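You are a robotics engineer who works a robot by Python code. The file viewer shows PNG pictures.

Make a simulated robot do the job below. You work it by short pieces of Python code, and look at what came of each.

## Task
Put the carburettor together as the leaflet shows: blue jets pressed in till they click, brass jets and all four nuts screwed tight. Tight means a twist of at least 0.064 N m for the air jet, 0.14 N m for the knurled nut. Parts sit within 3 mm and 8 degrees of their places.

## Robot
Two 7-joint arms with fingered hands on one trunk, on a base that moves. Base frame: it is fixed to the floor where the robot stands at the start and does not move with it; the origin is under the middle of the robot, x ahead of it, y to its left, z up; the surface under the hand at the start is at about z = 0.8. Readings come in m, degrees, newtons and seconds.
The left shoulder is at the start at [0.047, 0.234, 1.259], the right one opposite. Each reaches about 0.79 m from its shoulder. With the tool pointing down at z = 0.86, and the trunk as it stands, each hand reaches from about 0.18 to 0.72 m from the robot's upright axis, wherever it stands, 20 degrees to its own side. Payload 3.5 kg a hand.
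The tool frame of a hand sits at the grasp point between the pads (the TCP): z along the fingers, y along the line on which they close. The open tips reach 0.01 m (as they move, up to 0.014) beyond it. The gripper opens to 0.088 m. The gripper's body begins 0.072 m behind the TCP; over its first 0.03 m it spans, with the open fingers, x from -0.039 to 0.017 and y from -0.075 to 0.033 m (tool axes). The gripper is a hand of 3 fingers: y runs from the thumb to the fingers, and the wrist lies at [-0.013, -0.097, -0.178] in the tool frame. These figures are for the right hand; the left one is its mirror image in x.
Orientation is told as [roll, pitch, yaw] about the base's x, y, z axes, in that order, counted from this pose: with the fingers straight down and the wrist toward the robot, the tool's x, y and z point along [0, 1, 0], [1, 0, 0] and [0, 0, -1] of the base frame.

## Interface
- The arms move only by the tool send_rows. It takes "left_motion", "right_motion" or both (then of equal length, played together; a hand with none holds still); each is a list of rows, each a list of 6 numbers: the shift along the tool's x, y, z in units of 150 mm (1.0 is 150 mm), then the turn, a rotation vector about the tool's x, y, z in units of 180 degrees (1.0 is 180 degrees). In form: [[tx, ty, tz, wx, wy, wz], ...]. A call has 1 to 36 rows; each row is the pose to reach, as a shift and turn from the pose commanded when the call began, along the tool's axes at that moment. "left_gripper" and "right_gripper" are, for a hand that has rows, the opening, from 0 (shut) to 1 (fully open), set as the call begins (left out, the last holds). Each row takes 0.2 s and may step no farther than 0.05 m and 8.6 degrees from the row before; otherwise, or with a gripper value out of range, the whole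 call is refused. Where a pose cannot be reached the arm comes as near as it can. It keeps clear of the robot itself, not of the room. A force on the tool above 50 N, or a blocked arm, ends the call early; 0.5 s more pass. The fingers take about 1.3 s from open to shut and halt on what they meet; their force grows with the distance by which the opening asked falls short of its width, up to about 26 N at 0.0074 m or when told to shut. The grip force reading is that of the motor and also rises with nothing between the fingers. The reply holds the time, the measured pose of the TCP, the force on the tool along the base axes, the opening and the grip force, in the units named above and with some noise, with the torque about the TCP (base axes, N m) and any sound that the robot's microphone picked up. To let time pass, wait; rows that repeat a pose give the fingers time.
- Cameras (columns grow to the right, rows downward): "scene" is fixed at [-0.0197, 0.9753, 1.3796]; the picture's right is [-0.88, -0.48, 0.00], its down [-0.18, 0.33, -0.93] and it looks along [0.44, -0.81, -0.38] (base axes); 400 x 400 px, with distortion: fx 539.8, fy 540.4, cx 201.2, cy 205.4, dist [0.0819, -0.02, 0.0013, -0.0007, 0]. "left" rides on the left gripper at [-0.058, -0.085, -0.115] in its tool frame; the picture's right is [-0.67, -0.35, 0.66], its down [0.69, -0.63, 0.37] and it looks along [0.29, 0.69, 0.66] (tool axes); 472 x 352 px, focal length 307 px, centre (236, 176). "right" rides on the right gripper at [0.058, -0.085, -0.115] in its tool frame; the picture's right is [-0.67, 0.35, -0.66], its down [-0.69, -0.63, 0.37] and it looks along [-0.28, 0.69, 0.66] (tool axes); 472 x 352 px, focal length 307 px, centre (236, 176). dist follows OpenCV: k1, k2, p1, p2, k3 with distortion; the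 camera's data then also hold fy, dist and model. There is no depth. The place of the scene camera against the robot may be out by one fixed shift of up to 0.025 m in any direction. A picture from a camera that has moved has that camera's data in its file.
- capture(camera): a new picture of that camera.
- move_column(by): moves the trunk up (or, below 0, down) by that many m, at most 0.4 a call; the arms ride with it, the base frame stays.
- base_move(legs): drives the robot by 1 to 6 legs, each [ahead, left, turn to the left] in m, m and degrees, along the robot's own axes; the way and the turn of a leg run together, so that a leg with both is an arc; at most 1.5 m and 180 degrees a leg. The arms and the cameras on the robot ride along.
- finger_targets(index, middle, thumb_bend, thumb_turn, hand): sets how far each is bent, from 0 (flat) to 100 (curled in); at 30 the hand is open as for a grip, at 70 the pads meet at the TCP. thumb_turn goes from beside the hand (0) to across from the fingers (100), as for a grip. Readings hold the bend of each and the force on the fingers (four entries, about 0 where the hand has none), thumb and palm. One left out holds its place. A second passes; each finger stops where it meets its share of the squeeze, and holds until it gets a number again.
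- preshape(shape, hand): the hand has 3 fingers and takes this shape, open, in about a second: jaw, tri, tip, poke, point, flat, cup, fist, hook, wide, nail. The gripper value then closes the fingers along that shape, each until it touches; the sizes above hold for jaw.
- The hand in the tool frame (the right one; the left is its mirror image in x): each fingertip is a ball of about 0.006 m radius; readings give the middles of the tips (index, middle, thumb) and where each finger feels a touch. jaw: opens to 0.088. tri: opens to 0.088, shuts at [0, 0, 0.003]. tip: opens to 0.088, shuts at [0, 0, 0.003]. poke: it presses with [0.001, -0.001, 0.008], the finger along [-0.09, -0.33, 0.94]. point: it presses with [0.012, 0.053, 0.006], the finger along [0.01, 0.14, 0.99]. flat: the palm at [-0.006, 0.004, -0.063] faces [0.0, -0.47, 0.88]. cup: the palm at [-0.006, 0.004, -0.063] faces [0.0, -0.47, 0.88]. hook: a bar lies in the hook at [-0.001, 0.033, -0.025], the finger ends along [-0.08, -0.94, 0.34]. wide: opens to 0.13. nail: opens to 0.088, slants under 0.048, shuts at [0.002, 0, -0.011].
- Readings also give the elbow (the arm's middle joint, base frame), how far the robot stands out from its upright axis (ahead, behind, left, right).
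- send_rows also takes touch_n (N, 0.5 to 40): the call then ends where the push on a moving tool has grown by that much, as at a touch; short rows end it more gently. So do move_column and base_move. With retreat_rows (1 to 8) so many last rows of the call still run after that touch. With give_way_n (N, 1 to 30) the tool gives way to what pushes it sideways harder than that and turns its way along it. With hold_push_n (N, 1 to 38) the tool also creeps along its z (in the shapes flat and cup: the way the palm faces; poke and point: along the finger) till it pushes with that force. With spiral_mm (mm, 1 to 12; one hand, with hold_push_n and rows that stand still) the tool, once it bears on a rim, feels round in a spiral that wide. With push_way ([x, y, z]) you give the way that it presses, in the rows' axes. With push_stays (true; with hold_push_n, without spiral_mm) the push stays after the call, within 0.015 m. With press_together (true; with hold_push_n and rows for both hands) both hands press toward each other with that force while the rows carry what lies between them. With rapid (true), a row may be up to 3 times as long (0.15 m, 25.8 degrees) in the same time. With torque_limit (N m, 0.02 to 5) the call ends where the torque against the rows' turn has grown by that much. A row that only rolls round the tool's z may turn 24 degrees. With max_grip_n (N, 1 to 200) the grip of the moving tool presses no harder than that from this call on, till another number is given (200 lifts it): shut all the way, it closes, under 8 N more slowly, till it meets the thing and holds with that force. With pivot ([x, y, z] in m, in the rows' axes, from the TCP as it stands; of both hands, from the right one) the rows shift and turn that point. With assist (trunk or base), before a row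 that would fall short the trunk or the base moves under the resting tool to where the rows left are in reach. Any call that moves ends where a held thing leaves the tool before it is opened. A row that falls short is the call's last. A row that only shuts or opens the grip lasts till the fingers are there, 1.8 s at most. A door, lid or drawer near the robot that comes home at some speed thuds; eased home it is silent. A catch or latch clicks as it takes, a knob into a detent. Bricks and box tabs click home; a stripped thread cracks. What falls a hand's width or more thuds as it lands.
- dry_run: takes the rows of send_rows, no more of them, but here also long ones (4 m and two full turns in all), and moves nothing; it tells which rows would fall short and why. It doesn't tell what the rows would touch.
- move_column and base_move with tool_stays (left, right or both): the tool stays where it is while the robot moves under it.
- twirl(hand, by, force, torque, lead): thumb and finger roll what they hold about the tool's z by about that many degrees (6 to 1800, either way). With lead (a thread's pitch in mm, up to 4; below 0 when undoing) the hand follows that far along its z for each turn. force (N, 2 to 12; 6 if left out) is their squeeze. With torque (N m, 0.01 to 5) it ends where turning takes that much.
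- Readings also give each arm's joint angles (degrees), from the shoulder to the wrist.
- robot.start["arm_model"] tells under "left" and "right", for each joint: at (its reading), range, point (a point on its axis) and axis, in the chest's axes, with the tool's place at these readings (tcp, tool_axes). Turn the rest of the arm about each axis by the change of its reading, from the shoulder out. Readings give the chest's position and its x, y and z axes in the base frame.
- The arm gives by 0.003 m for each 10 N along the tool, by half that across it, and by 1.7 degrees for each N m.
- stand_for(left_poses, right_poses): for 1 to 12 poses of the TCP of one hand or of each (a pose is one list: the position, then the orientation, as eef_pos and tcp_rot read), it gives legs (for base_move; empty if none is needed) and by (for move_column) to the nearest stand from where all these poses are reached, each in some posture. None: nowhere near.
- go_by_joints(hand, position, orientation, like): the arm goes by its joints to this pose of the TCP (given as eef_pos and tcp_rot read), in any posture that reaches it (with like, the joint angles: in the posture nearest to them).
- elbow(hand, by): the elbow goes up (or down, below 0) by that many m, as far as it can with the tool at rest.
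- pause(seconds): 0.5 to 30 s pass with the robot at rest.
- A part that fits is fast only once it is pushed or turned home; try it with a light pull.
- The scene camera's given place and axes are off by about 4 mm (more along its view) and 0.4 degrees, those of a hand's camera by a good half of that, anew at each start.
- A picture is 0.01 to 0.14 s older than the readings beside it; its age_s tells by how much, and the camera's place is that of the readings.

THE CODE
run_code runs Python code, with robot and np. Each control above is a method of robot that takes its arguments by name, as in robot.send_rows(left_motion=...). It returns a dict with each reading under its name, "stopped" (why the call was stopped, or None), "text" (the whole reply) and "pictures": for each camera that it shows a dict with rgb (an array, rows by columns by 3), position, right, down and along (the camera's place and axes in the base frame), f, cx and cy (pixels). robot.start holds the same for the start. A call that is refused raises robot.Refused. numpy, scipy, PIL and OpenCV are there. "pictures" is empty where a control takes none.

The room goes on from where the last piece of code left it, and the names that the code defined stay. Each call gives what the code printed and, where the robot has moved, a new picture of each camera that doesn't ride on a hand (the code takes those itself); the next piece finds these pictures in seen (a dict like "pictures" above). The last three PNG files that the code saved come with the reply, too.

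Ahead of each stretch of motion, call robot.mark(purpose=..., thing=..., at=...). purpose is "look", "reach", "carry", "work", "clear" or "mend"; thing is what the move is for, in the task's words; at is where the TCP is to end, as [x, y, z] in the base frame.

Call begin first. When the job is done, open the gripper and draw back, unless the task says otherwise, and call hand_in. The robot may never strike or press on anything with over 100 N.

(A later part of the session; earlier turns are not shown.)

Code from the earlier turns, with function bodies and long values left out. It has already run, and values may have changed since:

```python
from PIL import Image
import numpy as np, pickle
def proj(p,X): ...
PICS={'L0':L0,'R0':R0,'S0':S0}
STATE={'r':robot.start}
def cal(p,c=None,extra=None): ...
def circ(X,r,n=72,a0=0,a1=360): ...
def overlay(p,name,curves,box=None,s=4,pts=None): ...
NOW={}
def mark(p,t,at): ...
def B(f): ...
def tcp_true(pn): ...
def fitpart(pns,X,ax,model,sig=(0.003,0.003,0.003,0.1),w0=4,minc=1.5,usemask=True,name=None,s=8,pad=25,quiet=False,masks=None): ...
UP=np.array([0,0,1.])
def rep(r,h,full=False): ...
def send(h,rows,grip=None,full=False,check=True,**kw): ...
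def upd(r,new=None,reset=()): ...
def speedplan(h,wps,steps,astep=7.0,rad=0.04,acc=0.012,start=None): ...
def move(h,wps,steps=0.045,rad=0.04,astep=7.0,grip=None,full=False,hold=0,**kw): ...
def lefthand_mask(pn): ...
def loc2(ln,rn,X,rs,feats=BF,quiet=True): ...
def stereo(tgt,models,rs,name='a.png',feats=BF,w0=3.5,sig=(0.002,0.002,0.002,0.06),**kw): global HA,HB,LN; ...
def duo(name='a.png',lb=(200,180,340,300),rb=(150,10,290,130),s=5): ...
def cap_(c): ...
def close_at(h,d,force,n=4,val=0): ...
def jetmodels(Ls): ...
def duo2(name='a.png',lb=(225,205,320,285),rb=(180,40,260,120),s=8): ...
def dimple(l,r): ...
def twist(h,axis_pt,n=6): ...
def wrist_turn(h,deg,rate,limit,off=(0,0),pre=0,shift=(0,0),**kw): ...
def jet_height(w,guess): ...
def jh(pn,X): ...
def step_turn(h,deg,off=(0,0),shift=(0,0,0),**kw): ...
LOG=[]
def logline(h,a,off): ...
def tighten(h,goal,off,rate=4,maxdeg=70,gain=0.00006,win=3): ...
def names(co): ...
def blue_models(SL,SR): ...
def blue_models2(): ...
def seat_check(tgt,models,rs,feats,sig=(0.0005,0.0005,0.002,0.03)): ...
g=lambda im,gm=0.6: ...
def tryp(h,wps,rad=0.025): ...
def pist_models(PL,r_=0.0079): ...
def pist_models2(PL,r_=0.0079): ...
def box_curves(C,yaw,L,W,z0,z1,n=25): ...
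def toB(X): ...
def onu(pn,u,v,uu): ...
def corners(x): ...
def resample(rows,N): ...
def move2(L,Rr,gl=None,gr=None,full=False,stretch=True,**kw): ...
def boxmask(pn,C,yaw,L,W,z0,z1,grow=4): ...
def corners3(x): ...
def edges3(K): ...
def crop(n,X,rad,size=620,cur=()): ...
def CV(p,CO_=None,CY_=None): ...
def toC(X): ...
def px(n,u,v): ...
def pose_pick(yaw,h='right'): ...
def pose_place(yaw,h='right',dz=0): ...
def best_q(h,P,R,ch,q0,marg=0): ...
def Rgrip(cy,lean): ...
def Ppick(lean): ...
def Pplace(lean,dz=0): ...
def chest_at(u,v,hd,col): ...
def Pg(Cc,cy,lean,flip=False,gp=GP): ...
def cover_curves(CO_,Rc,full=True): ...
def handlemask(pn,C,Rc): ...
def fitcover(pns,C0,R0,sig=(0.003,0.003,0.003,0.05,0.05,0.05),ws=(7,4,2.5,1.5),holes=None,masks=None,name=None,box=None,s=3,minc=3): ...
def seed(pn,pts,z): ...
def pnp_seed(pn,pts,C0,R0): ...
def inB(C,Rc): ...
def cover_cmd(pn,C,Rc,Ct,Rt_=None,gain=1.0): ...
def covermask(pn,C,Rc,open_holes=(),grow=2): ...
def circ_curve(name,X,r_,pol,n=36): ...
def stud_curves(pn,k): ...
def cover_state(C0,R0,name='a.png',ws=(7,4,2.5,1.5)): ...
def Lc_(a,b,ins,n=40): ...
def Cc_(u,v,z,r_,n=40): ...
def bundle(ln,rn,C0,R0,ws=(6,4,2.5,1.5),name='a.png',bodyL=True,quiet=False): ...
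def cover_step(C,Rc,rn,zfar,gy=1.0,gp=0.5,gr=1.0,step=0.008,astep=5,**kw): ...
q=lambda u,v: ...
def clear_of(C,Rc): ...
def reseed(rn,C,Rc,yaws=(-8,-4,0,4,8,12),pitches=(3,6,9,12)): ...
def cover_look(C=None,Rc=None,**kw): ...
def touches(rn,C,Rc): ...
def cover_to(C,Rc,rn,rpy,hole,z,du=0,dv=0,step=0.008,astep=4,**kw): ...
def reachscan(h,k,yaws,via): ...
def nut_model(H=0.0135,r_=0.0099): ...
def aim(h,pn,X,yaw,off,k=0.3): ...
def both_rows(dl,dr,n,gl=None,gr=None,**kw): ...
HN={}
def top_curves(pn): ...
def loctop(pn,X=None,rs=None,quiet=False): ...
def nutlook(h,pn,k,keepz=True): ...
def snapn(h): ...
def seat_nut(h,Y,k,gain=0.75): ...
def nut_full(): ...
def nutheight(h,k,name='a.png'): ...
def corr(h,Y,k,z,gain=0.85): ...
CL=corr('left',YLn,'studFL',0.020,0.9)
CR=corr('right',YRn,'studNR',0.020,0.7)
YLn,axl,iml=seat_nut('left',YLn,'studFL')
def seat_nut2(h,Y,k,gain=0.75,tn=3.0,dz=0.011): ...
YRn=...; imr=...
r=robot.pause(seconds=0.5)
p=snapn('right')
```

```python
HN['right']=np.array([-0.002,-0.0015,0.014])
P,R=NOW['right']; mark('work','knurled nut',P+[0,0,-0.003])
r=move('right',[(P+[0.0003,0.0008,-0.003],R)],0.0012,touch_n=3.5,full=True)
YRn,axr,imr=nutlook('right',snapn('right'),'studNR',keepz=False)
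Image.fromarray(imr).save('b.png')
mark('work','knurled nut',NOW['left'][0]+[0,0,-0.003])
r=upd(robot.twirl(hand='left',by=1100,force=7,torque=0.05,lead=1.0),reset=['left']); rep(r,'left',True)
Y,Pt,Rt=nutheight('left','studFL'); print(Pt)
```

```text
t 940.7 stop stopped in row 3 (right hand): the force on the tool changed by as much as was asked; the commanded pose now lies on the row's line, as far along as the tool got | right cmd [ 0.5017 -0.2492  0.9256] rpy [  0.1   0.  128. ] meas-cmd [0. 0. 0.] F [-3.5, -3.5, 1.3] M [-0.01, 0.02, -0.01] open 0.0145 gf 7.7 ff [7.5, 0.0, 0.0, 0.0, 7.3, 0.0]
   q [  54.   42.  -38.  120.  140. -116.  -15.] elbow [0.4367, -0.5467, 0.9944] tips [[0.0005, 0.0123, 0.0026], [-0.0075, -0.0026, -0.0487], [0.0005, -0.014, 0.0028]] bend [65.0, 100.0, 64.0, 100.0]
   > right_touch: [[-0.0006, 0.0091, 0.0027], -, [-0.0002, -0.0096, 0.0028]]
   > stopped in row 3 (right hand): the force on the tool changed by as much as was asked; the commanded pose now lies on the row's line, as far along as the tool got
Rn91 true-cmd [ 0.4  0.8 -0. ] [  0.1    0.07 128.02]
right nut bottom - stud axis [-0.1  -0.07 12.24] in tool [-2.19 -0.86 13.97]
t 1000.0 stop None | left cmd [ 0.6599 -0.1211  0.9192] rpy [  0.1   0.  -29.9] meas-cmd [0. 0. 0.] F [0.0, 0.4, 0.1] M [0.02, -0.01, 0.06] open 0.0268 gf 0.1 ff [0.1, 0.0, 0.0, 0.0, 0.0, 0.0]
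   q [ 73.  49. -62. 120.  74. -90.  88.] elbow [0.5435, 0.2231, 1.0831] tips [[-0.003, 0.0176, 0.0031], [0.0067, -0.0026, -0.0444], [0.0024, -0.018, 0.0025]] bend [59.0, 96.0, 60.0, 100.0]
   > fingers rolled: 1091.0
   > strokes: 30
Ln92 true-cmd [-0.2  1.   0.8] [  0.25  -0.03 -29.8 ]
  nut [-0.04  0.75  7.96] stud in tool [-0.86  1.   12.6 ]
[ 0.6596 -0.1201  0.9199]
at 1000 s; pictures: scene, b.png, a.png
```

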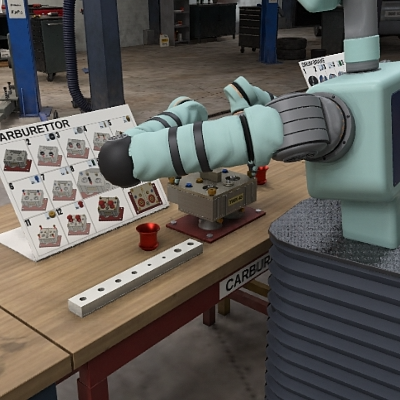

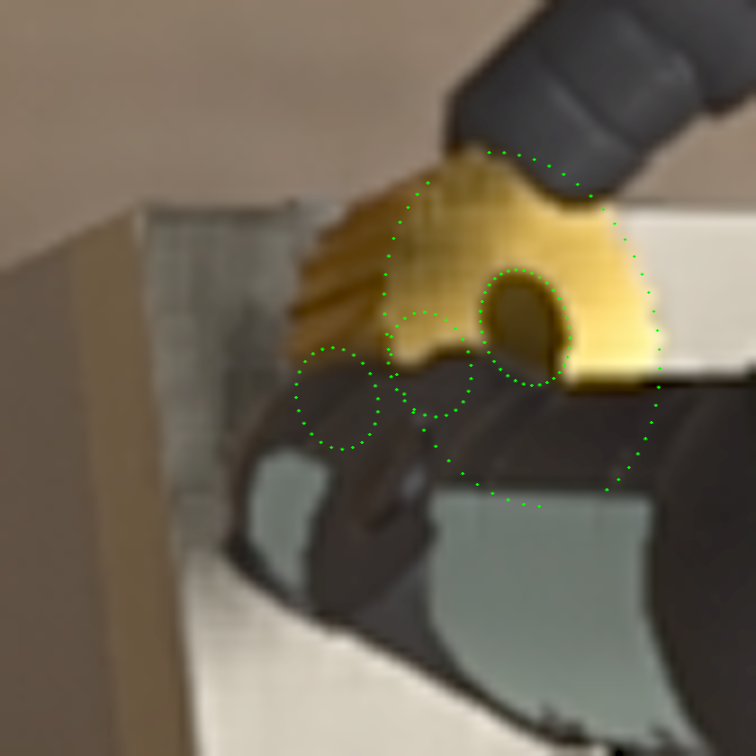

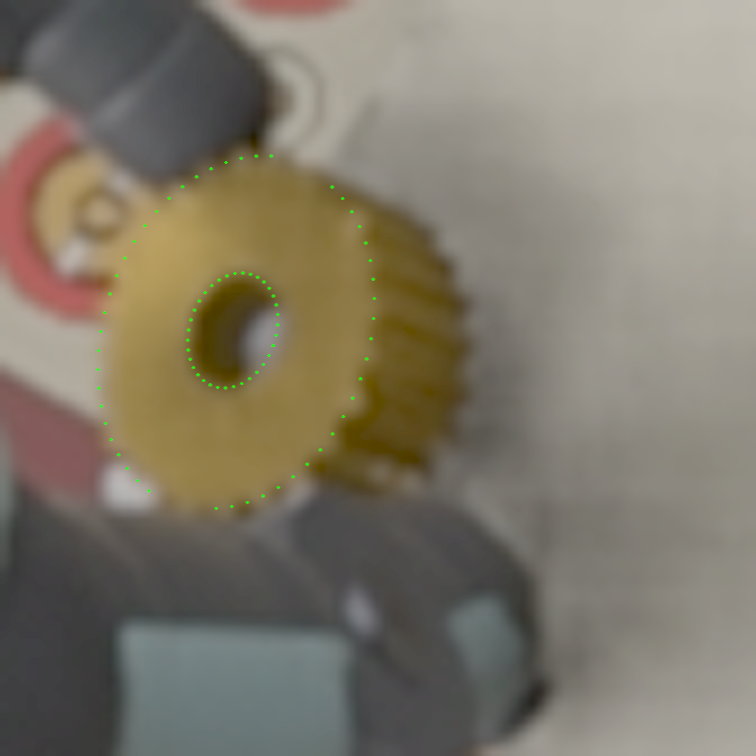

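```python
mark('work','knurled nut',NOW['left'][0])
r=upd(robot.twirl(hand='left',by=500,force=7,torque=0.05,lead=0.3),reset=['left']); rep(r,'left',True)
Y,Pt,Rt=nutheight('left','studFL'); print(Pt)
P,R=NOW['right']; mark('work','knurled nut',P+[0,0,-0.005])
r=send('right',[[0.]*6,[float(x) for x in np.r_[np.array([-0.0016,0,0.0016])/0.15,0,0,0]]],0.30,True,False)
Y,Pt,Rt=nutheight('right','studNR','b.png'); print(Pt)
```

```text
t 1008.0 stop the twist at the wrist rose to the torque asked for | left cmd [ 0.6598 -0.1205  0.9186] rpy [  0.1   0.  -30. ] meas-cmd [0. 0. 0.] F [0.2, 0.0, -0.1] M [0.02, 0.01, 0.01] open 0.0188 gf 0.0 ff [0.1, 0.0, 0.1, 0.0, 0.1, 0.1]
   q [ 73.  50. -62. 120.  74. -90.  88.] elbow [0.5458, 0.2273, 1.0804] tips [[-0.008, 0.0169, 0.0025], [0.0069, -0.0021, -0.0428], [0.0091, -0.0147, 0.0033]] bend [60.0, 95.0, 66.0, 100.0]
   > left_mean force: [-0.56, -0.15, 0.11]
   > fingers rolled: 67.0
   > strokes: 2
   > stopped: the twist at the wrist rose to the torque asked for
Ln93 true-cmd [0.  1.4 0.8] [  0.18  -0.1  -29.92]
  nut [-0.07  0.56  7.96] stud in tool [-1.78  1.26 12.04]
[ 0.6599 -0.1191  0.9194]
t 1010.0 stop None | right cmd [ 0.5031 -0.2482  0.924 ] rpy [  0.1   0.  128. ] meas-cmd [0.4 0.1 0. ] F [-0.3, -0.2, 0.0] M [-0.01, 0.0, 0.0] open 0.0254 gf 0.0 ff [0.0, 0.0, 0.0, 0.0, 0.0, 0.0]
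   q [  54.   42.  -38.  119.  139. -116.  -15.] elbow [0.437, -0.5429, 0.9977] tips [[0.0008, 0.0189, 0.0031], [-0.0077, -0.0037, -0.04], [-0.0005, -0.0192, 0.0031]] bend [58.0, 94.0, 59.0, 100.0]
Rn94 true-cmd [0.2 1.3 0.6] [  0.11   0.2  127.96]
  nut [-0.35 -0.04 12.25] stud in tool [-0.43 -1.34 17.23]
[ 0.5033 -0.2469  0.9246]
at 1010 s; pictures: scene, a.png, b.png
```

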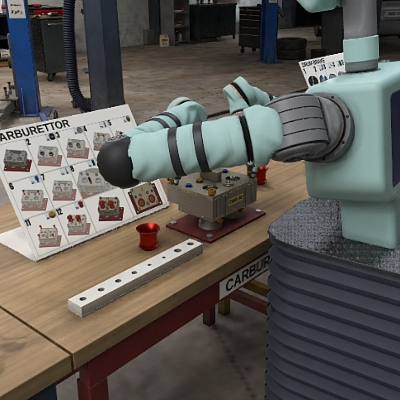

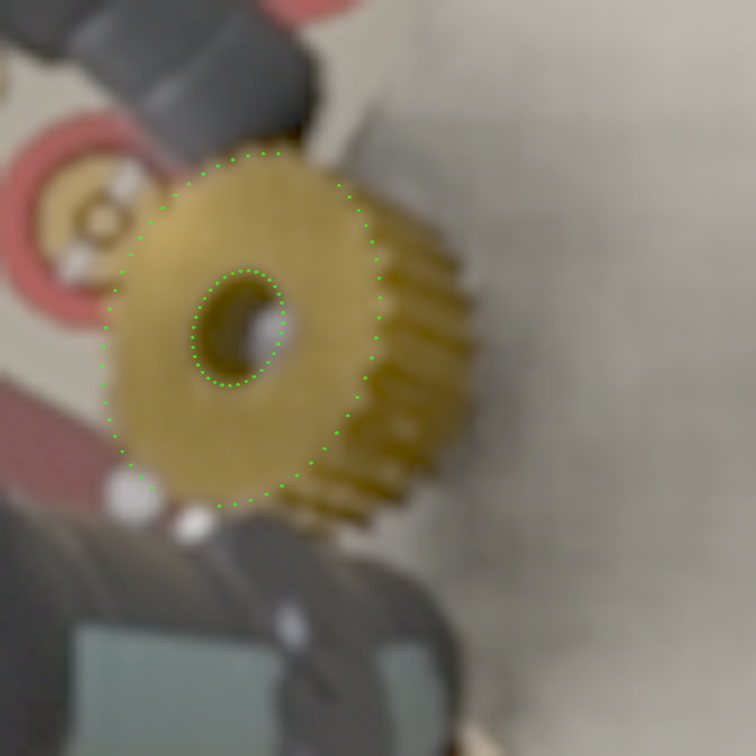

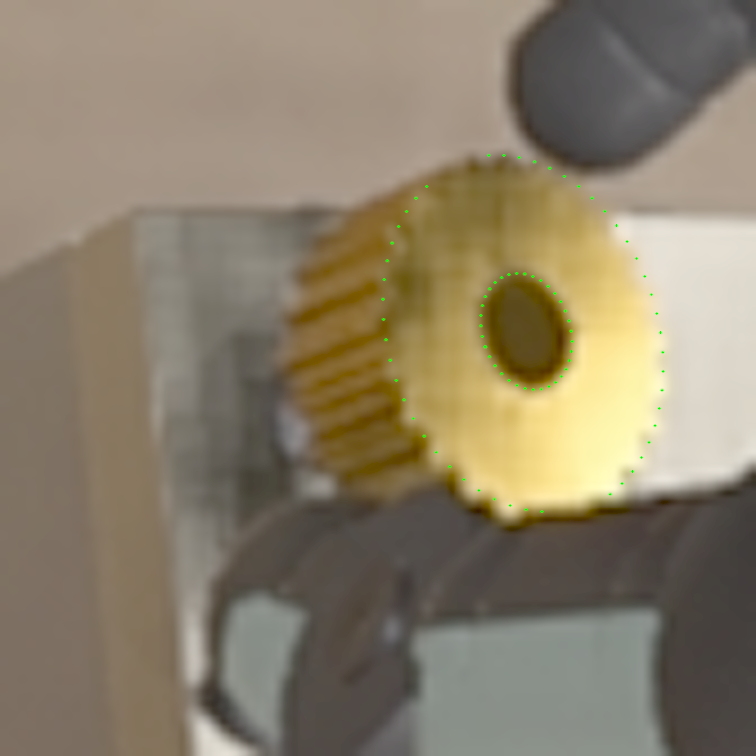

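```python
mark('work','knurled nut',NOW['right'][0]+[0,0,-0.004])
r=upd(robot.twirl(hand='right',by=1100,force=7,torque=0.05,lead=1.35),reset=['right']); rep(r,'right',True)
Y,Pt,Rt=nutheight('right','studNR','b.png'); print(Pt)
```

```text
t 1069.7 stop None | right cmd [ 0.5025 -0.246   0.9197] rpy [  0.    0.1 128. ] meas-cmd [0. 0. 0.] F [-0.2, -0.1, -0.8] M [0.02, -0.02, -0.03] open 0.0204 gf 0.1 ff [0.0, 0.0, 0.0, 0.0, 0.0, 0.1]
   q [  54.   42.  -38.  119.  138. -116.  -16.] elbow [0.4374, -0.5448, 0.9908] tips [[0.0071, 0.0172, 0.0032], [-0.0069, -0.0029, -0.0391], [-0.006, -0.0184, 0.0029]] bend [60.0, 93.0, 65.0, 100.0]
   > right_mean force: [0.11, -0.79, 0.04]
   > fingers rolled: 1102.0
   > strokes: 29
Rn95 true-cmd [ 0.7  0.3 -0.4] [  0.01   0.17 128.04]
  nut [-0.15 -0.01  8.32] stud in tool [ 0.3  -2.3  12.02]
[ 0.5033 -0.2457  0.9194]
at 1070 s; pictures: scene, b.png
```

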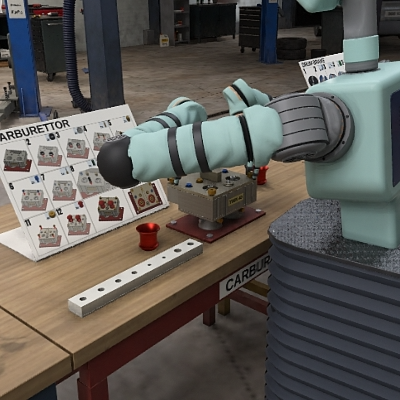

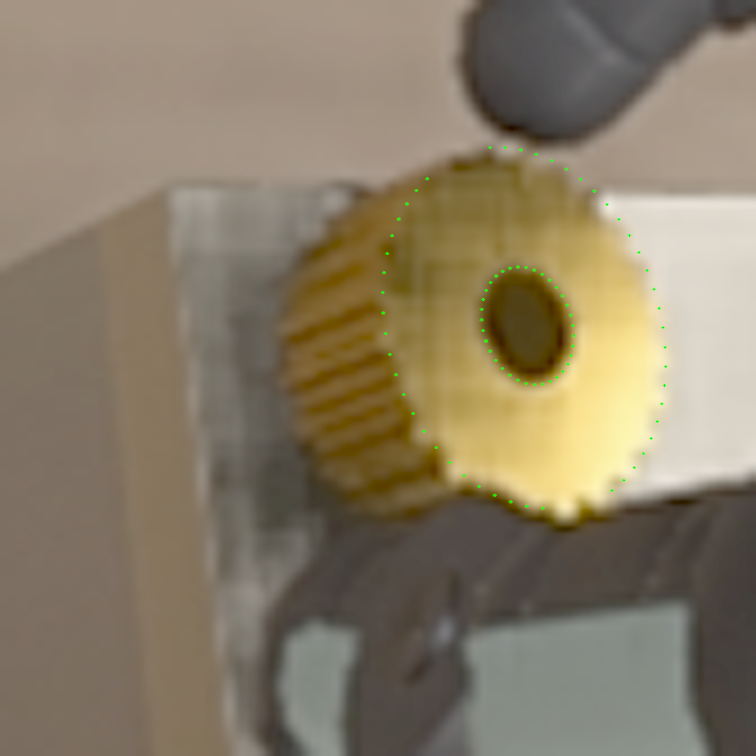

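```python
r=upd(robot.twirl(hand='right',by=600,force=7,torque=0.05,lead=0.2),reset=['right']); rep(r,'right',True)
Y,Pt,Rt=nutheight('right','studNR','b.png'); print(Pt)
```

```text
t 1081.2 stop the twist at the wrist rose to the torque asked for | right cmd [ 0.5028 -0.246   0.9197] rpy [  0.1   0.1 128. ] meas-cmd [0. 0. 0.] F [0.5, -0.6, -0.7] M [-0.04, 0.05, -0.01] open 0.0259 gf 0.0 ff [0.0, 0.1, 0.1, 0.0, 0.0, 0.0]
   q [  54.   42.  -38.  119.  138. -116.  -16.] elbow [0.4374, -0.5448, 0.9908] tips [[0.0006, 0.0162, 0.0037], [-0.0075, -0.0016, -0.0426], [-0.0004, -0.02, 0.0018]] bend [61.0, 95.0, 57.0, 100.0]
   > right_mean force: [0.35, 0.27, -0.03]
   > fingers rolled: 150.0
   > strokes: 4
   > stopped: the twist at the wrist rose to the torque asked for
Rn96 true-cmd [ 0.6  0.2 -0.2] [  0.05   0.17 128.05]
  nut [-0.1  -0.05  8.12] stud in tool [ 0.3  -2.17 12.14]
[ 0.5033 -0.2458  0.9195]
at 1081 s; pictures: scene, b.png
```

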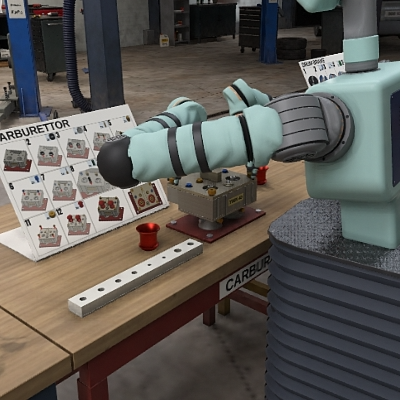

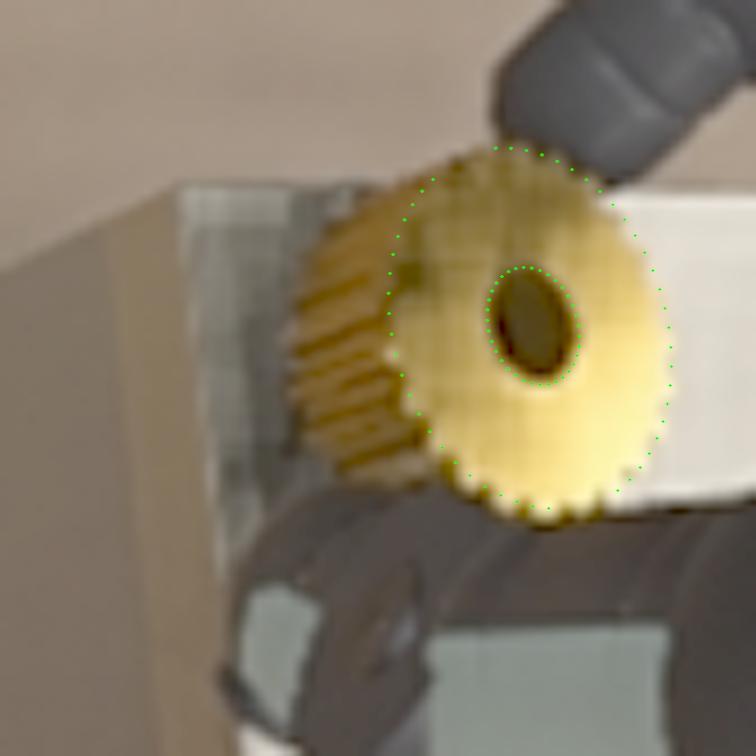

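```python
ks=[k for k in PICS if k.startswith('Rn')]
sel=[]
for k in ks:
    Pt,Rt=tcp_true(k)
    if np.linalg.norm(Pt-(B('studFR')+[0,0,0.021]))<0.008: sel.append(k)
print(sel)
ims=[g(crop(k,B('studFR')+[0,0,0.015],0.022,500,[circ(B('studFR')+[0,0,z],r_,40) for z,r_ in ((0.008,0.0099),(0.017,0.002))]),0.55) for k in sel[-2:]]
ims.append(g(crop('Rn96',B('studNR')+[0,0,0.015],0.022,500,[circ(B('studNR')+[0,0,z],r_,40) for z,r_ in ((0.008,0.0099),(0.017,0.002))]),0.55))
Image.fromarray(np.hstack(ims)).save('a.png')
```

```text
['Rn64', 'Rn66', 'Rn67', 'Rn69']
Rn67 (175, 197) 5.814
Rn69 (173, 194) 5.814
Rn96 (173, 196) 5.814
at 1081 s; pictures: a.png
```

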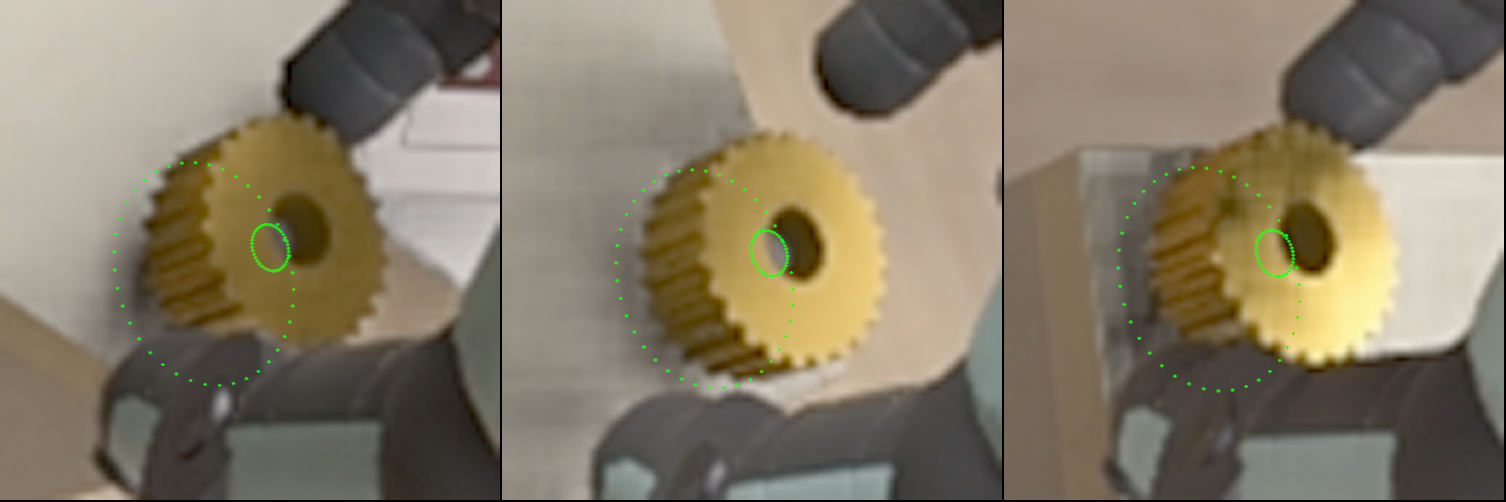

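```python
r=upd(robot.twirl(hand='right',by=600,force=8,torque=0.065,lead=0.2),reset=['right']); rep(r,'right',True)
Y,Pt,Rt=nutheight('right','studNR','b.png'); print(Pt)
```

```text
t 1103.7 stop the twist at the wrist rose to the torque asked for | right cmd [ 0.5019 -0.2468  0.9175] rpy [ 0.5 -0.3 90.1] meas-cmd [0. 0. 0.] F [-0.3, -1.2, 1.2] M [0.02, -0.02, 0.01] open 0.0218 gf 0.0 ff [1.5, 0.1, 0.0, 0.1, 0.0, 0.0]
   q [ 44.  48. -33. 132. 112. -97.  10.] elbow [0.3928, -0.5771, 0.9828] tips [[0.0015, 0.0151, 0.0033], [-0.007, -0.0031, -0.046], [-0.0022, -0.0175, 0.0026]] bend [62.0, 98.0, 59.0, 100.0]
   > right_mean force: [-0.72, 0.02, 1.0]
   > right_touch: [[0.0028, 0.0162, 0.0096], -, -]
   > fingers rolled: 88.0
   > strokes: 4
   > stopped: the twist at the wrist rose to the torque asked for
Rn97 true-cmd [0.9 0.1 0.3] [ 0.46 -0.29 90.16]
  nut [-0.29  0.12  8.13] stud in tool [-1.75 -1.15 10.5 ]
[ 0.5028 -0.2466  0.9179]
at 1104 s; pictures: scene, b.png
```

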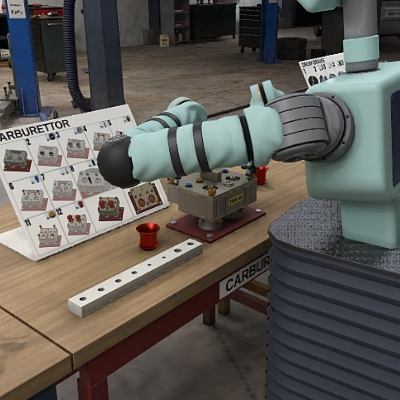

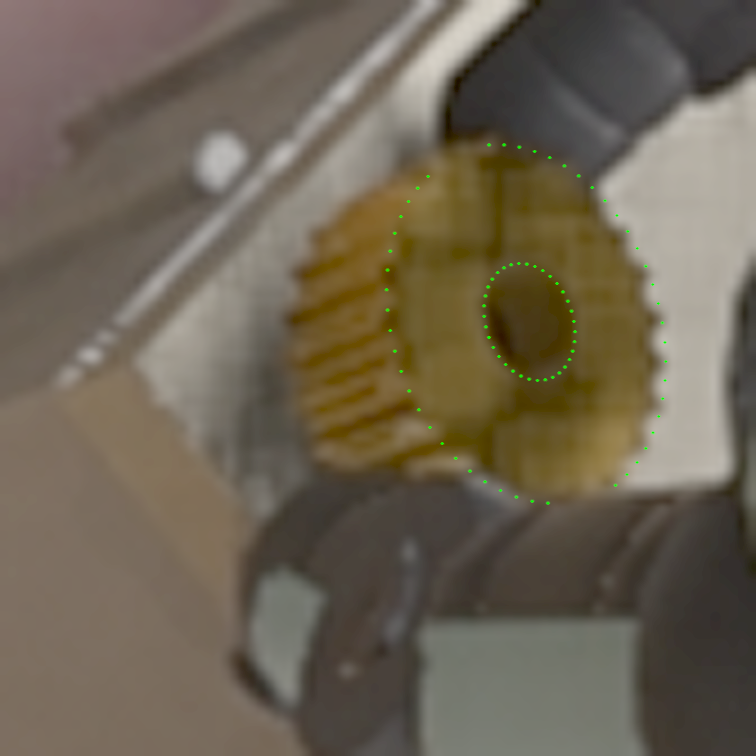

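```python
def holecrop(pn,Y,k=13,s=14):
    p=cal(pn); uv=proj(p,Y+[0,0,0.0135])[0]
    im=overlay(pn,None,[],box=np.r_[np.round(uv)-k,np.round(uv)+k],s=s); return g(im,0.45)
ims=[]
for pn,k in (('Rn67','studFR'),('Rn69','studFR'),('Rn95','studNR'),('Rn96','studNR'),('Rn97','studNR'),('Ln93','studFL'),('Ln74','studNL'),('Ln73','studNL')):
    Y,ax=fitpart([pn],B(k)+[0,0,0.0085],UP,nut_full()[:3],sig=(0.0003,0.0003,0.003,0.002),w0=5,usemask=False,quiet=True)
    p=cal(pn); d=p['position']-Y-[0,0,0.0135]
    print(pn,k,np.round((Y-B(k))*1e3,2),'view',np.round(np.degrees(np.arctan2(np.hypot(*d[:2]),d[2])),1),np.round(np.degrees(np.arctan2(d[1],d[0]))), 'located' if 'fix' in PICS[pn] else list(PICS[pn].keys())[-3:])
    ims.append(holecrop(pn,Y))
Image.fromarray(np.vstack([np.hstack(ims[:4]),np.hstack(ims[4:])])).save('a.png')
print(nut_full())
for pns,k in ((['Rn96','Rn97'],'studNR'),(['Rn67','Rn69'],'studFR'),(['Ln72','Ln73','Ln74'],'studNL')):
    Y,ax=fitpart(pns,B(k)+[0,0,0.008],UP,nut_full()[:3],sig=(0.002,0.002,0.003,0.002),w0=5,usemask=False,quiet=True); print(k,np.round((Y-B(k))*1e3,2))
```

```text
Rn67 studFR [-0.32  0.36  7.93] view 42.5 -145.0 ['tips', 'adj', 'edges']
Rn69 studFR [-0.12 -0.07  7.35] view 42.0 167.0 ['tcp', 'rot', 'tips']
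Rn95 studNR [-0.15 -0.01  8.32] view 42.0 -88.0 ['tips', 'adj', 'edges']
Rn96 studNR [-0.1  -0.05  8.12] view 41.9 -88.0 ['tips', 'adj', 'edges']
Rn97 studNR [-0.29  0.12  8.13] view 43.1 -125.0 ['tips', 'adj', 'edges']
Ln93 studFL [-0.07  0.56  7.96] view 42.6 -176.0 ['tips', 'adj', 'edges']
Ln74 studNL [0.02 0.05 7.16] view 41.5 92.0 ['tips', 'adj', 'edges']
Ln73 studNL [0.02 0.34 7.55] view 41.4 126.0 ['tips', 'adj', 'edges']
[('c', 0.0097, 0.0135, -70, 70, -1, (1.0, 0, 0)), ('c', 0.0033, 0.0135, 0, 360, 1), ('c', 0.0099, 0.0135, 95, 265, -1, (1, 0, -1)), ('c', 0.0099, 0.0035, -50, 70, 1, (0, 0, 1.0))]
studNR [-0.11  0.04  8.03]
studFR [-0.8   0.12  8.3 ]
studNL [-0.04  0.65  7.7 ]
at 1104 s; pictures: a.png
```

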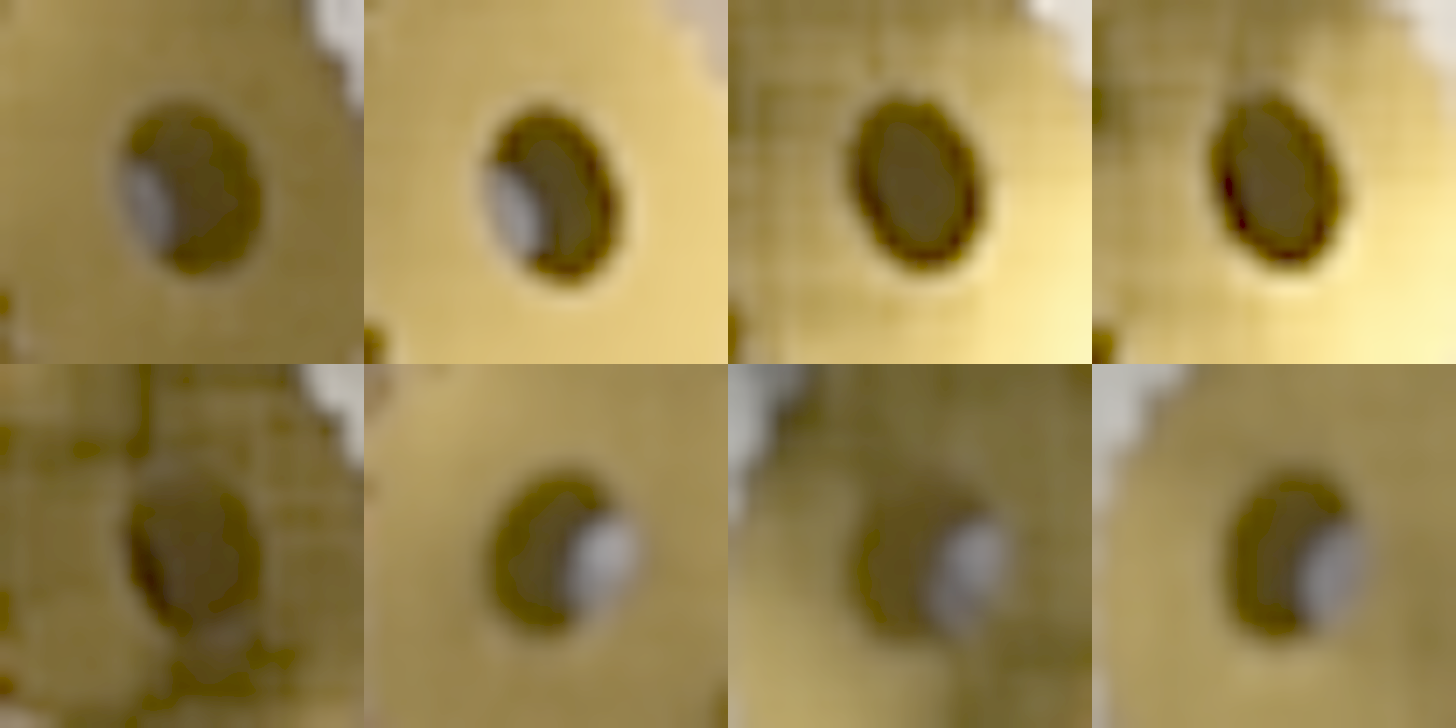

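```python
OFFJ={'left':np.array([0.0018,-0.0006,0.0125]),'right':np.array([-0.0018,-0.0008,0.0125])}
XL=B('studFL')+[0,0,0.008]; XR=B('studNR')+[0,0,0.008]
AL=aim('left','Ln93',XL+[0,0,0.019],-28,OFFJ['left']); AR=aim('right','Rn97',XR+[0,0,0.019],132,OFFJ['right'])
Pl,Rl=NOW['left']; Pr,Rr_=NOW['right']
print(AL[0],AR[0])
print(tryp('right',[(Pr+[0,0,0.012],Rr_),AR,(AR[0]+[0,0,-0.019],AR[1]),(AR[0]+[0,0,-0.019],75)]))
mark('reach','knurled nuts',AR[0])
r=move2(([(Pl+[0,0,0.002],Rl),(Pl+[0,0,0.012],Rl),AL],[0.002,0.008,0.008],7.4,0.002),([(Pr+[0,0,0.003],Rr_),(Pr+[0,0,0.009],Rr_),AR],[0.002,0.006,0.02],7.4,0.002),gl=0.36,gr=0.36)
r=robot.preshape(shape='jaw',hand='left'); r=robot.preshape(shape='jaw',hand='right'); upd(r,reset=['left','right'])
rep(r,'left',True); rep(r,'right',True)
pl=snapn('left'); pr=snapn('right')
for pn,k in ((pl,'studFL'),(pr,'studNR')):
    Pt,Rt=loctop(pn,B(k)+[0,0,0.009],quiet=True); print('stud in tool',np.round(Rt.T@(B(k)+[0,0,0.008]-Pt)*1e3,2))
Image.fromarray(g(overlay(pl,None,[circ(XL+[0,0,0.0135],0.0033,20)],s=2),0.7)).save('a.png')
Image.fromarray(g(overlay(pr,None,[circ(XR+[0,0,0.0135],0.0033,20)],s=2),0.7)).save('b.png')
Image.fromarray(np.hstack([holecrop(pl,XL),holecrop(pr,XR)])).save('c.png')
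```

```text
[ 0.6598 -0.1241  0.9383] [ 0.502  -0.2484  0.9386]
(10, 'every row is in reach')
t 1108.0 stop None | left cmd [ 0.6601 -0.1241  0.9385] rpy [ -0.    0.1 -28.1] meas-cmd [1.4 0.2 0.9] F [-0.6, 0.3, -0.3] M [-0.02, 0.0, 0.02] open 0.0314 gf 0.1 ff [0.1, 0.0, 0.1, 0.0, 0.1, 0.0]
t 1108.0 stop None | right cmd [ 0.502  -0.2486  0.9386] rpy [ -0.1  -0.  131.9] meas-cmd [ 0.1 -0.7  0.1] F [-0.4, 0.5, 0.4] M [0.01, 0.01, -0.01] open 0.032 gf 0.1 ff [0.1, 0.0, 0.0, 0.0, 0.0, 0.0]
t 1109.9 stop None | left cmd [ 0.6613 -0.1237  0.9389] rpy [  0.    0.1 -28.1] meas-cmd [0. 0. 0.] F [-0.7, -0.2, 0.8] M [-0.04, -0.03, -0.02] open 0.0827 gf 0.1 ff [0.0, 0.1, 0.0, 0.1, 0.0, 0.0]
   q [ 76.  49. -62. 120.  77. -94.  92.] elbow [0.5495, 0.2194, 1.0971] tips [[-0.0049, 0.049, 0.0018], [0.0098, 0.0502, 0.0029], [0.0002, -0.0492, 0.0006]] bend [30.0, 30.0, 35.0, 97.0]
t 1109.9 stop None | right cmd [ 0.502  -0.2493  0.9387] rpy [ -0.3   0.  132. ] meas-cmd [0. 0. 0.] F [-0.6, 0.5, 0.0] M [0.01, -0.01, -0.01] open 0.0865 gf 0.2 ff [0.1, 0.1, 0.0, 0.0, 0.0, 0.1]
   q [  58.   44.  -40.  119.  143. -114.  -19.] elbow [0.4439, -0.5486, 1.0173] tips [[0.0048, 0.0493, 0.002], [-0.0086, 0.0458, 0.0035], [0.0003, -0.0501, 0.0012]] bend [30.0, 33.0, 33.0, 98.0]
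Ln98 true-cmd [-1.4  0.9  0.3] [ -0.08   0.05 -27.99]
stud in tool [ 1.44 -0.43 31.9 ]
Rn99 true-cmd [-0.   1.1 -0.8] [ -0.28   0.07 131.99]
stud in tool [-2.01 -1.21 30.53]
at 1110 s; pictures: scene, a.png, b.png, c.png
```

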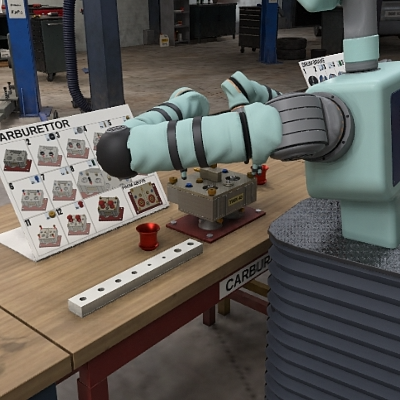

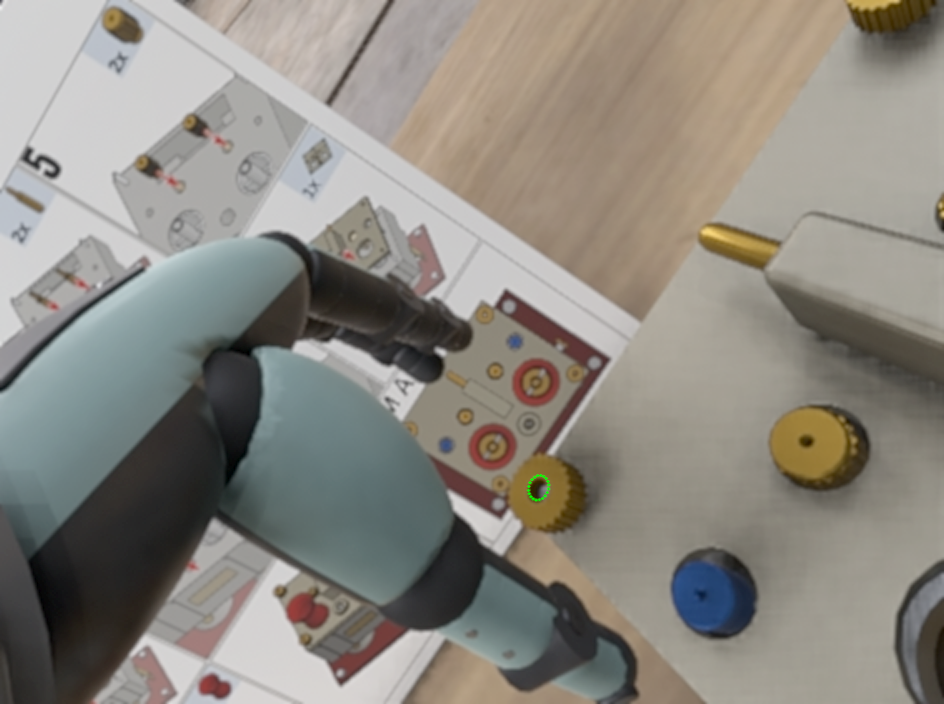

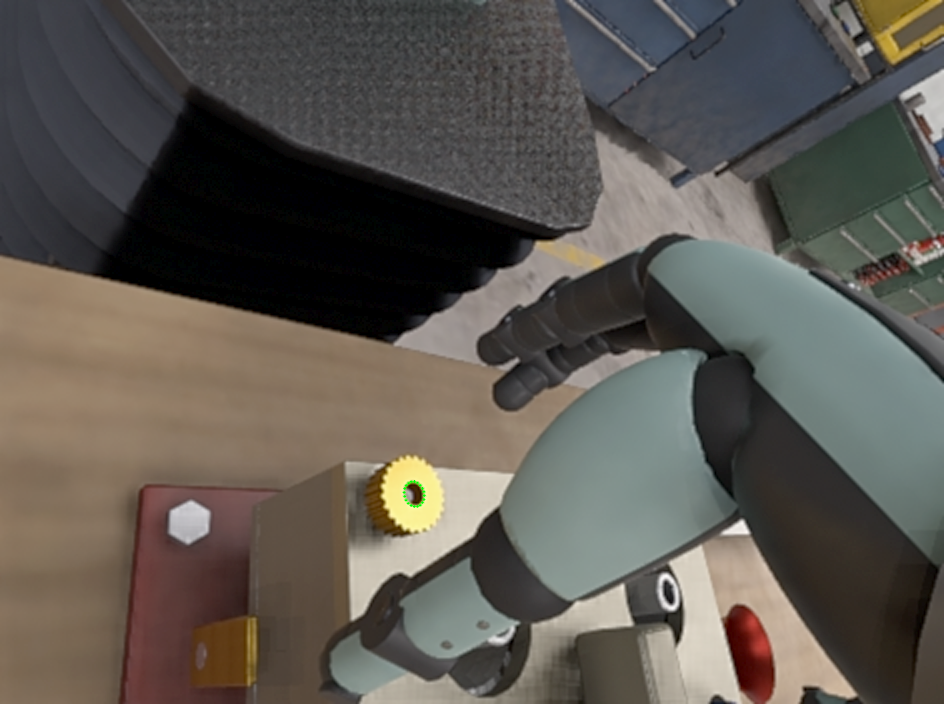

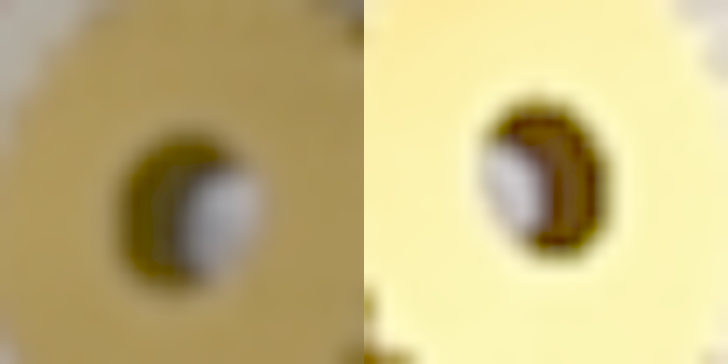

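```python
AL=aim('left',pl,XL,-28,OFFJ['left']); AR=aim('right',pr,XR,132,OFFJ['right'])
mark('reach','knurled nuts',AR[0])
r=move2(([(AL[0]+[0,0,0.013],AL[1]),(AL[0]+[0,0,0.0005],AL[1])],[0.003,0.005],7.4,0.002),([(AR[0]+[0,0,0.013],AR[1]),(AR[0]+[0,0,0.0005],AR[1])],[0.003,0.005],7.4,0.002),gl=0.38,gr=0.38,full=True)
DJ={}
for h,k,nm in (('left','studFL','a.png'),('right','studNR','b.png')):
    Y,Pt,Rt=nutheight(h,k,nm); DJ[h]=Rt.T@(B(k)+[0,0,0.008]-Pt)-OFFJ[h]; print(np.round(DJ[h]*1e3,2))
```

```text
t 1111.6 stop None | left cmd [ 0.6605 -0.1237  0.9205] rpy [  0.1   0.  -28.1] meas-cmd [-1.   0.5  1.4] F [-0.2, 1.2, 0.2] M [0.02, -0.01, -0.06] open 0.034 gf 0.0 ff [0.1, 0.0, 0.0, 0.1, 0.1, 0.0]
   q [ 74.  49. -63. 120.  74. -92.  91.] elbow [0.5464, 0.2196, 1.0814] tips [[-0.0043, 0.0229, 0.0019], [0.0093, 0.0233, 0.0031], [-0.0003, -0.0234, 0.0022]] bend [54.0, 55.0, 55.0, 100.0]
t 1111.6 stop None | right cmd [ 0.5025 -0.2491  0.921 ] rpy [  0.1  -0.1 132. ] meas-cmd [-0.2  0.1  0.3] F [0.6, -0.2, 1.2] M [0.02, 0.0, 0.01] open 0.0335 gf 0.0 ff [0.0, 0.0, 0.1, 0.0, 0.1, 0.0]
   q [  56.   44.  -41.  118.  141. -114.  -20.] elbow [0.4428, -0.5473, 1.0091] tips [[0.0051, 0.0222, 0.0029], [-0.0084, 0.0225, 0.0036], [-0.0001, -0.0226, 0.0029]] bend [55.0, 55.0, 55.0, 100.0]
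Ln100 true-cmd [-1.6  1.2  1.2] [  0.08   0.16 -28.08]
  nut [-0.1   0.47  8.22] stud in tool [ 1.56  0.53 14.38]
[-0.24  1.13  1.88]
Rn101 true-cmd [ 0.2  1.5 -0.6] [  0.31  -0.05 132.01]
  nut [-0.13  0.02  7.98] stud in tool [-1.17 -1.27 13.06]
[ 0.63 -0.47  0.56]
at 1112 s; pictures: scene, a.png, b.png
```

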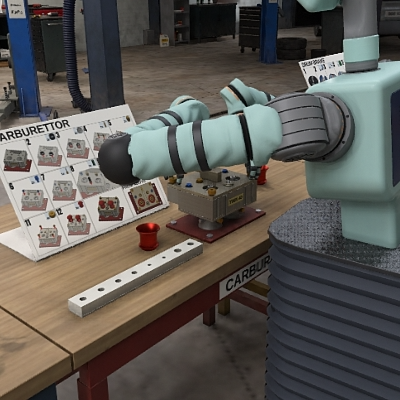

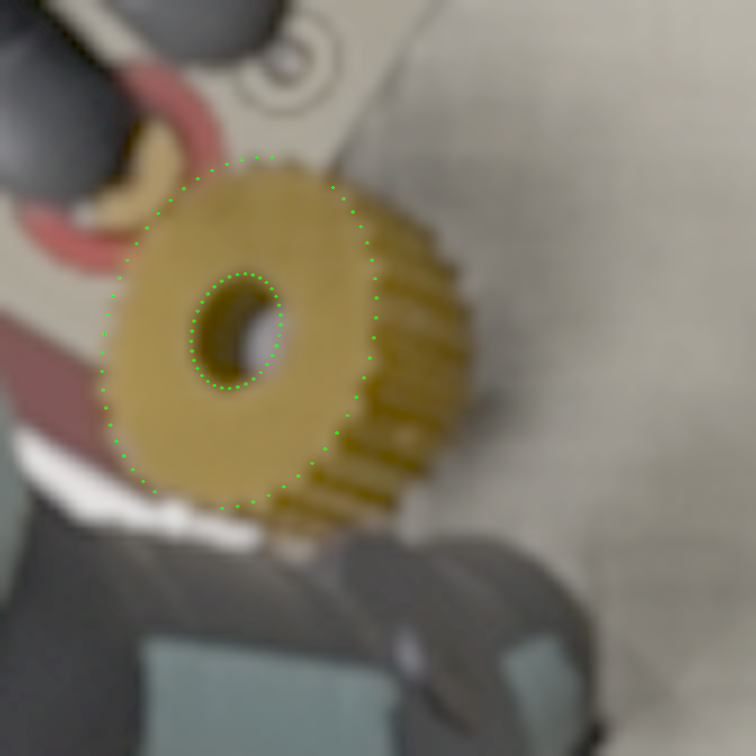

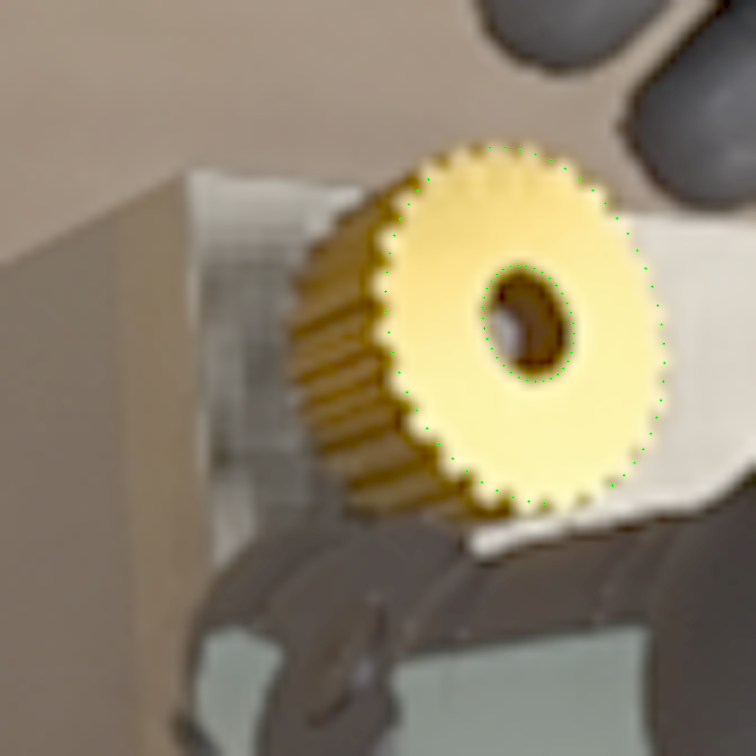

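```python
def logline(h,a,off):
    r=STATE['r']; R=NOW[h][1]; F=np.array(r[h+'_contact_force']); M=np.array(r[h+'_moment']); tp=np.array(r[h+'_fingertips'])*1e3
    tw=(M-np.cross(R@np.r_[off,0],F))[2]; Ft=R.T@F
    f=tp[0] if tp[1,2]<-15 else (tp[0]+tp[1])/2
    lag=np.degrees(np.arctan2(f[0]-tp[2,0],f[1]-tp[2,1]))
    LOG.append((a,tw,lag,*Ft,*tp[0],*tp[2]))
    print(f"{a:5.0f} t {r['time']} tw {tw:6.3f} lag {lag:5.1f} Ftool {np.round(Ft,1)} idx {np.round(tp[0],1)} mid {np.round(tp[1],1)} th {np.round(tp[2],1)} gf {r[h+'_gripper_force']} ff {r[h+'_finger forces']} {r['stopped']}")
    return tw,lag,Ft
mark('work','knurled nut',NOW['right'][0])
R=NOW['right'][1]
r=close_at('right',R@np.array([0.0004,-0.0003,0.0009]),15,n=7)
a=tighten('right',0.172,(-0.0015,-0.001),rate=4,maxdeg=56)
upd(STATE['r'],reset=['right']); rep(STATE['r'],'right',True)
```

```text
t 1113.5 stop None | right cmd [ 0.5022 -0.2496  0.92  ] rpy [  0.1  -0.1 132. ] meas-cmd [-1.3 -0.4 -0.6] F [-0.1, 0.6, -0.4] M [-0.03, 0.0, 0.02] open 0.0116 gf 10.1 ff [5.1, 4.0, 0.0, 0.0, 9.4, 0.1]
   q [  56.   44.  -41.  118.  140. -114.  -21.] elbow [0.4404, -0.5489, 1.0084] tips [[0.0049, 0.0102, 0.0027], [-0.0078, 0.0105, 0.0025], [0.001, -0.0135, 0.0019]] bend [67.0, 65.0, 64.0, 100.0]
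   > right_mean force: [-0.3, 0.19, 0.16]
   > right_touch: [[0.0037, 0.0078, 0.0034], [-0.0078, 0.0075, 0.0026], [-0.0011, -0.01, 0.0019]]
    0 t 1113.5 tw  0.019 lag  -5.9 Ftool [-0.3  0.5  0.4] idx [ 4.9 10.2  2.7] mid [-7.8 10.5  2.5] th [  1.  -13.5   1.9] gf 10.1 ff [5.1, 4.0, 0.0, 0.0, 9.4, 0.1] None
    4 t 1114.2 tw  0.021 lag  -5.1 Ftool [1.6 0.6 0.6] idx [ 4.9 10.2  2.7] mid [-9.7 10.8  4.2] th [ -0.2 -14.2   1.6] gf 11.2 ff [6.6, 5.0, 0.0, 0.0, 9.1, 0.1] None
    8 t 1114.9 tw  0.047 lag  -3.3 Ftool [1.3 2.7 0.4] idx [6.5 9.5 3.1] mid [-9.7 10.8  4.2] th [ -0.2 -14.2   1.6] gf 14.8 ff [8.9, 6.1, 0.0, 0.1, 10.9, 0.0] None
   12 t 1115.4 tw  0.073 lag  -5.2 Ftool [3.5 0.5 1.6] idx [4.6 9.3 2.6] mid [-9.7  9.8  3. ] th [ -0.5 -13.    1.9] gf 14.9 ff [10.7, 5.0, 0.0, 0.1, 12.4, 0.1] None
   16 t 1116.0 tw  0.092 lag  -1.4 Ftool [3.1 0.5 0.3] idx [4.6 9.3 2.6] mid [-9.7  9.8  3. ] th [ -2.  -12.7   2.1] gf 15.2 ff [10.7, 5.7, 0.0, 0.0, 13.3, 0.0] None
   20 t 1116.5 tw  0.054 lag   1.0 Ftool [ 4.1 -0.2  0.1] idx [6.5 9.  3.4] mid [-9.7  9.8  3. ] th [ -2.  -12.7   2.1] gf 14.9 ff [11.6, 5.8, 0.0, 0.1, 13.5, 0.1] None
   24 t 1117.1 tw  0.162 lag   2.4 Ftool [1.9 0.2 2.2] idx [6.5 9.  3.4] mid [-10.3  11.5   2.7] th [ -2.9 -13.2   1.9] gf 14.6 ff [12.1, 5.9, 0.0, 0.0, 13.7, 0.0] None
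   28 t 1117.8 tw  0.173 lag  -0.1 Ftool [4.9 1.2 0. ] idx [4.9 9.2 2.7] mid [-9.  11.1  3.9] th [ -2.  -13.    2.3] gf 15.0 ff [17.6, 9.1, 0.0, 0.0, 14.2, 0.0] None
   32 t 1118.4 tw  0.125 lag -20.4 Ftool [10.3  3.4  0.8] idx [4.5 6.4 2.9] mid [-9.  11.1  3.9] th [ 4.4 -9.1  1.9] gf 14.2 ff [14.3, 9.5, 0.1, 0.0, 10.4, 0.0] None
abort
t 1118.4 stop None | right cmd [ 0.4989 -0.2483  0.92  ] rpy [  0.4   0.  100.1] meas-cmd [0. 0. 0.] F [-10.7, 1.6, -0.8] M [-0.02, 0.02, 0.12] open 0.0095 gf 14.2 ff [14.3, 9.5, 0.1, 0.0, 10.4, 0.0]
   q [  47.   47.  -34.  129.  120. -100.    2.] elbow [0.4034, -0.5724, 0.987] tips [[0.0045, 0.0064, 0.0029], [-0.009, 0.0111, 0.0039], [0.0044, -0.0091, 0.0019]] bend [70.0, 65.0, 65.0, 99.0]
   > right_touch: [[0.0018, 0.0058, 0.0035], [-0.007, 0.0083, 0.0035], [0.0028, -0.0069, 0.0022]]
at 1118 s; pictures: scene
```

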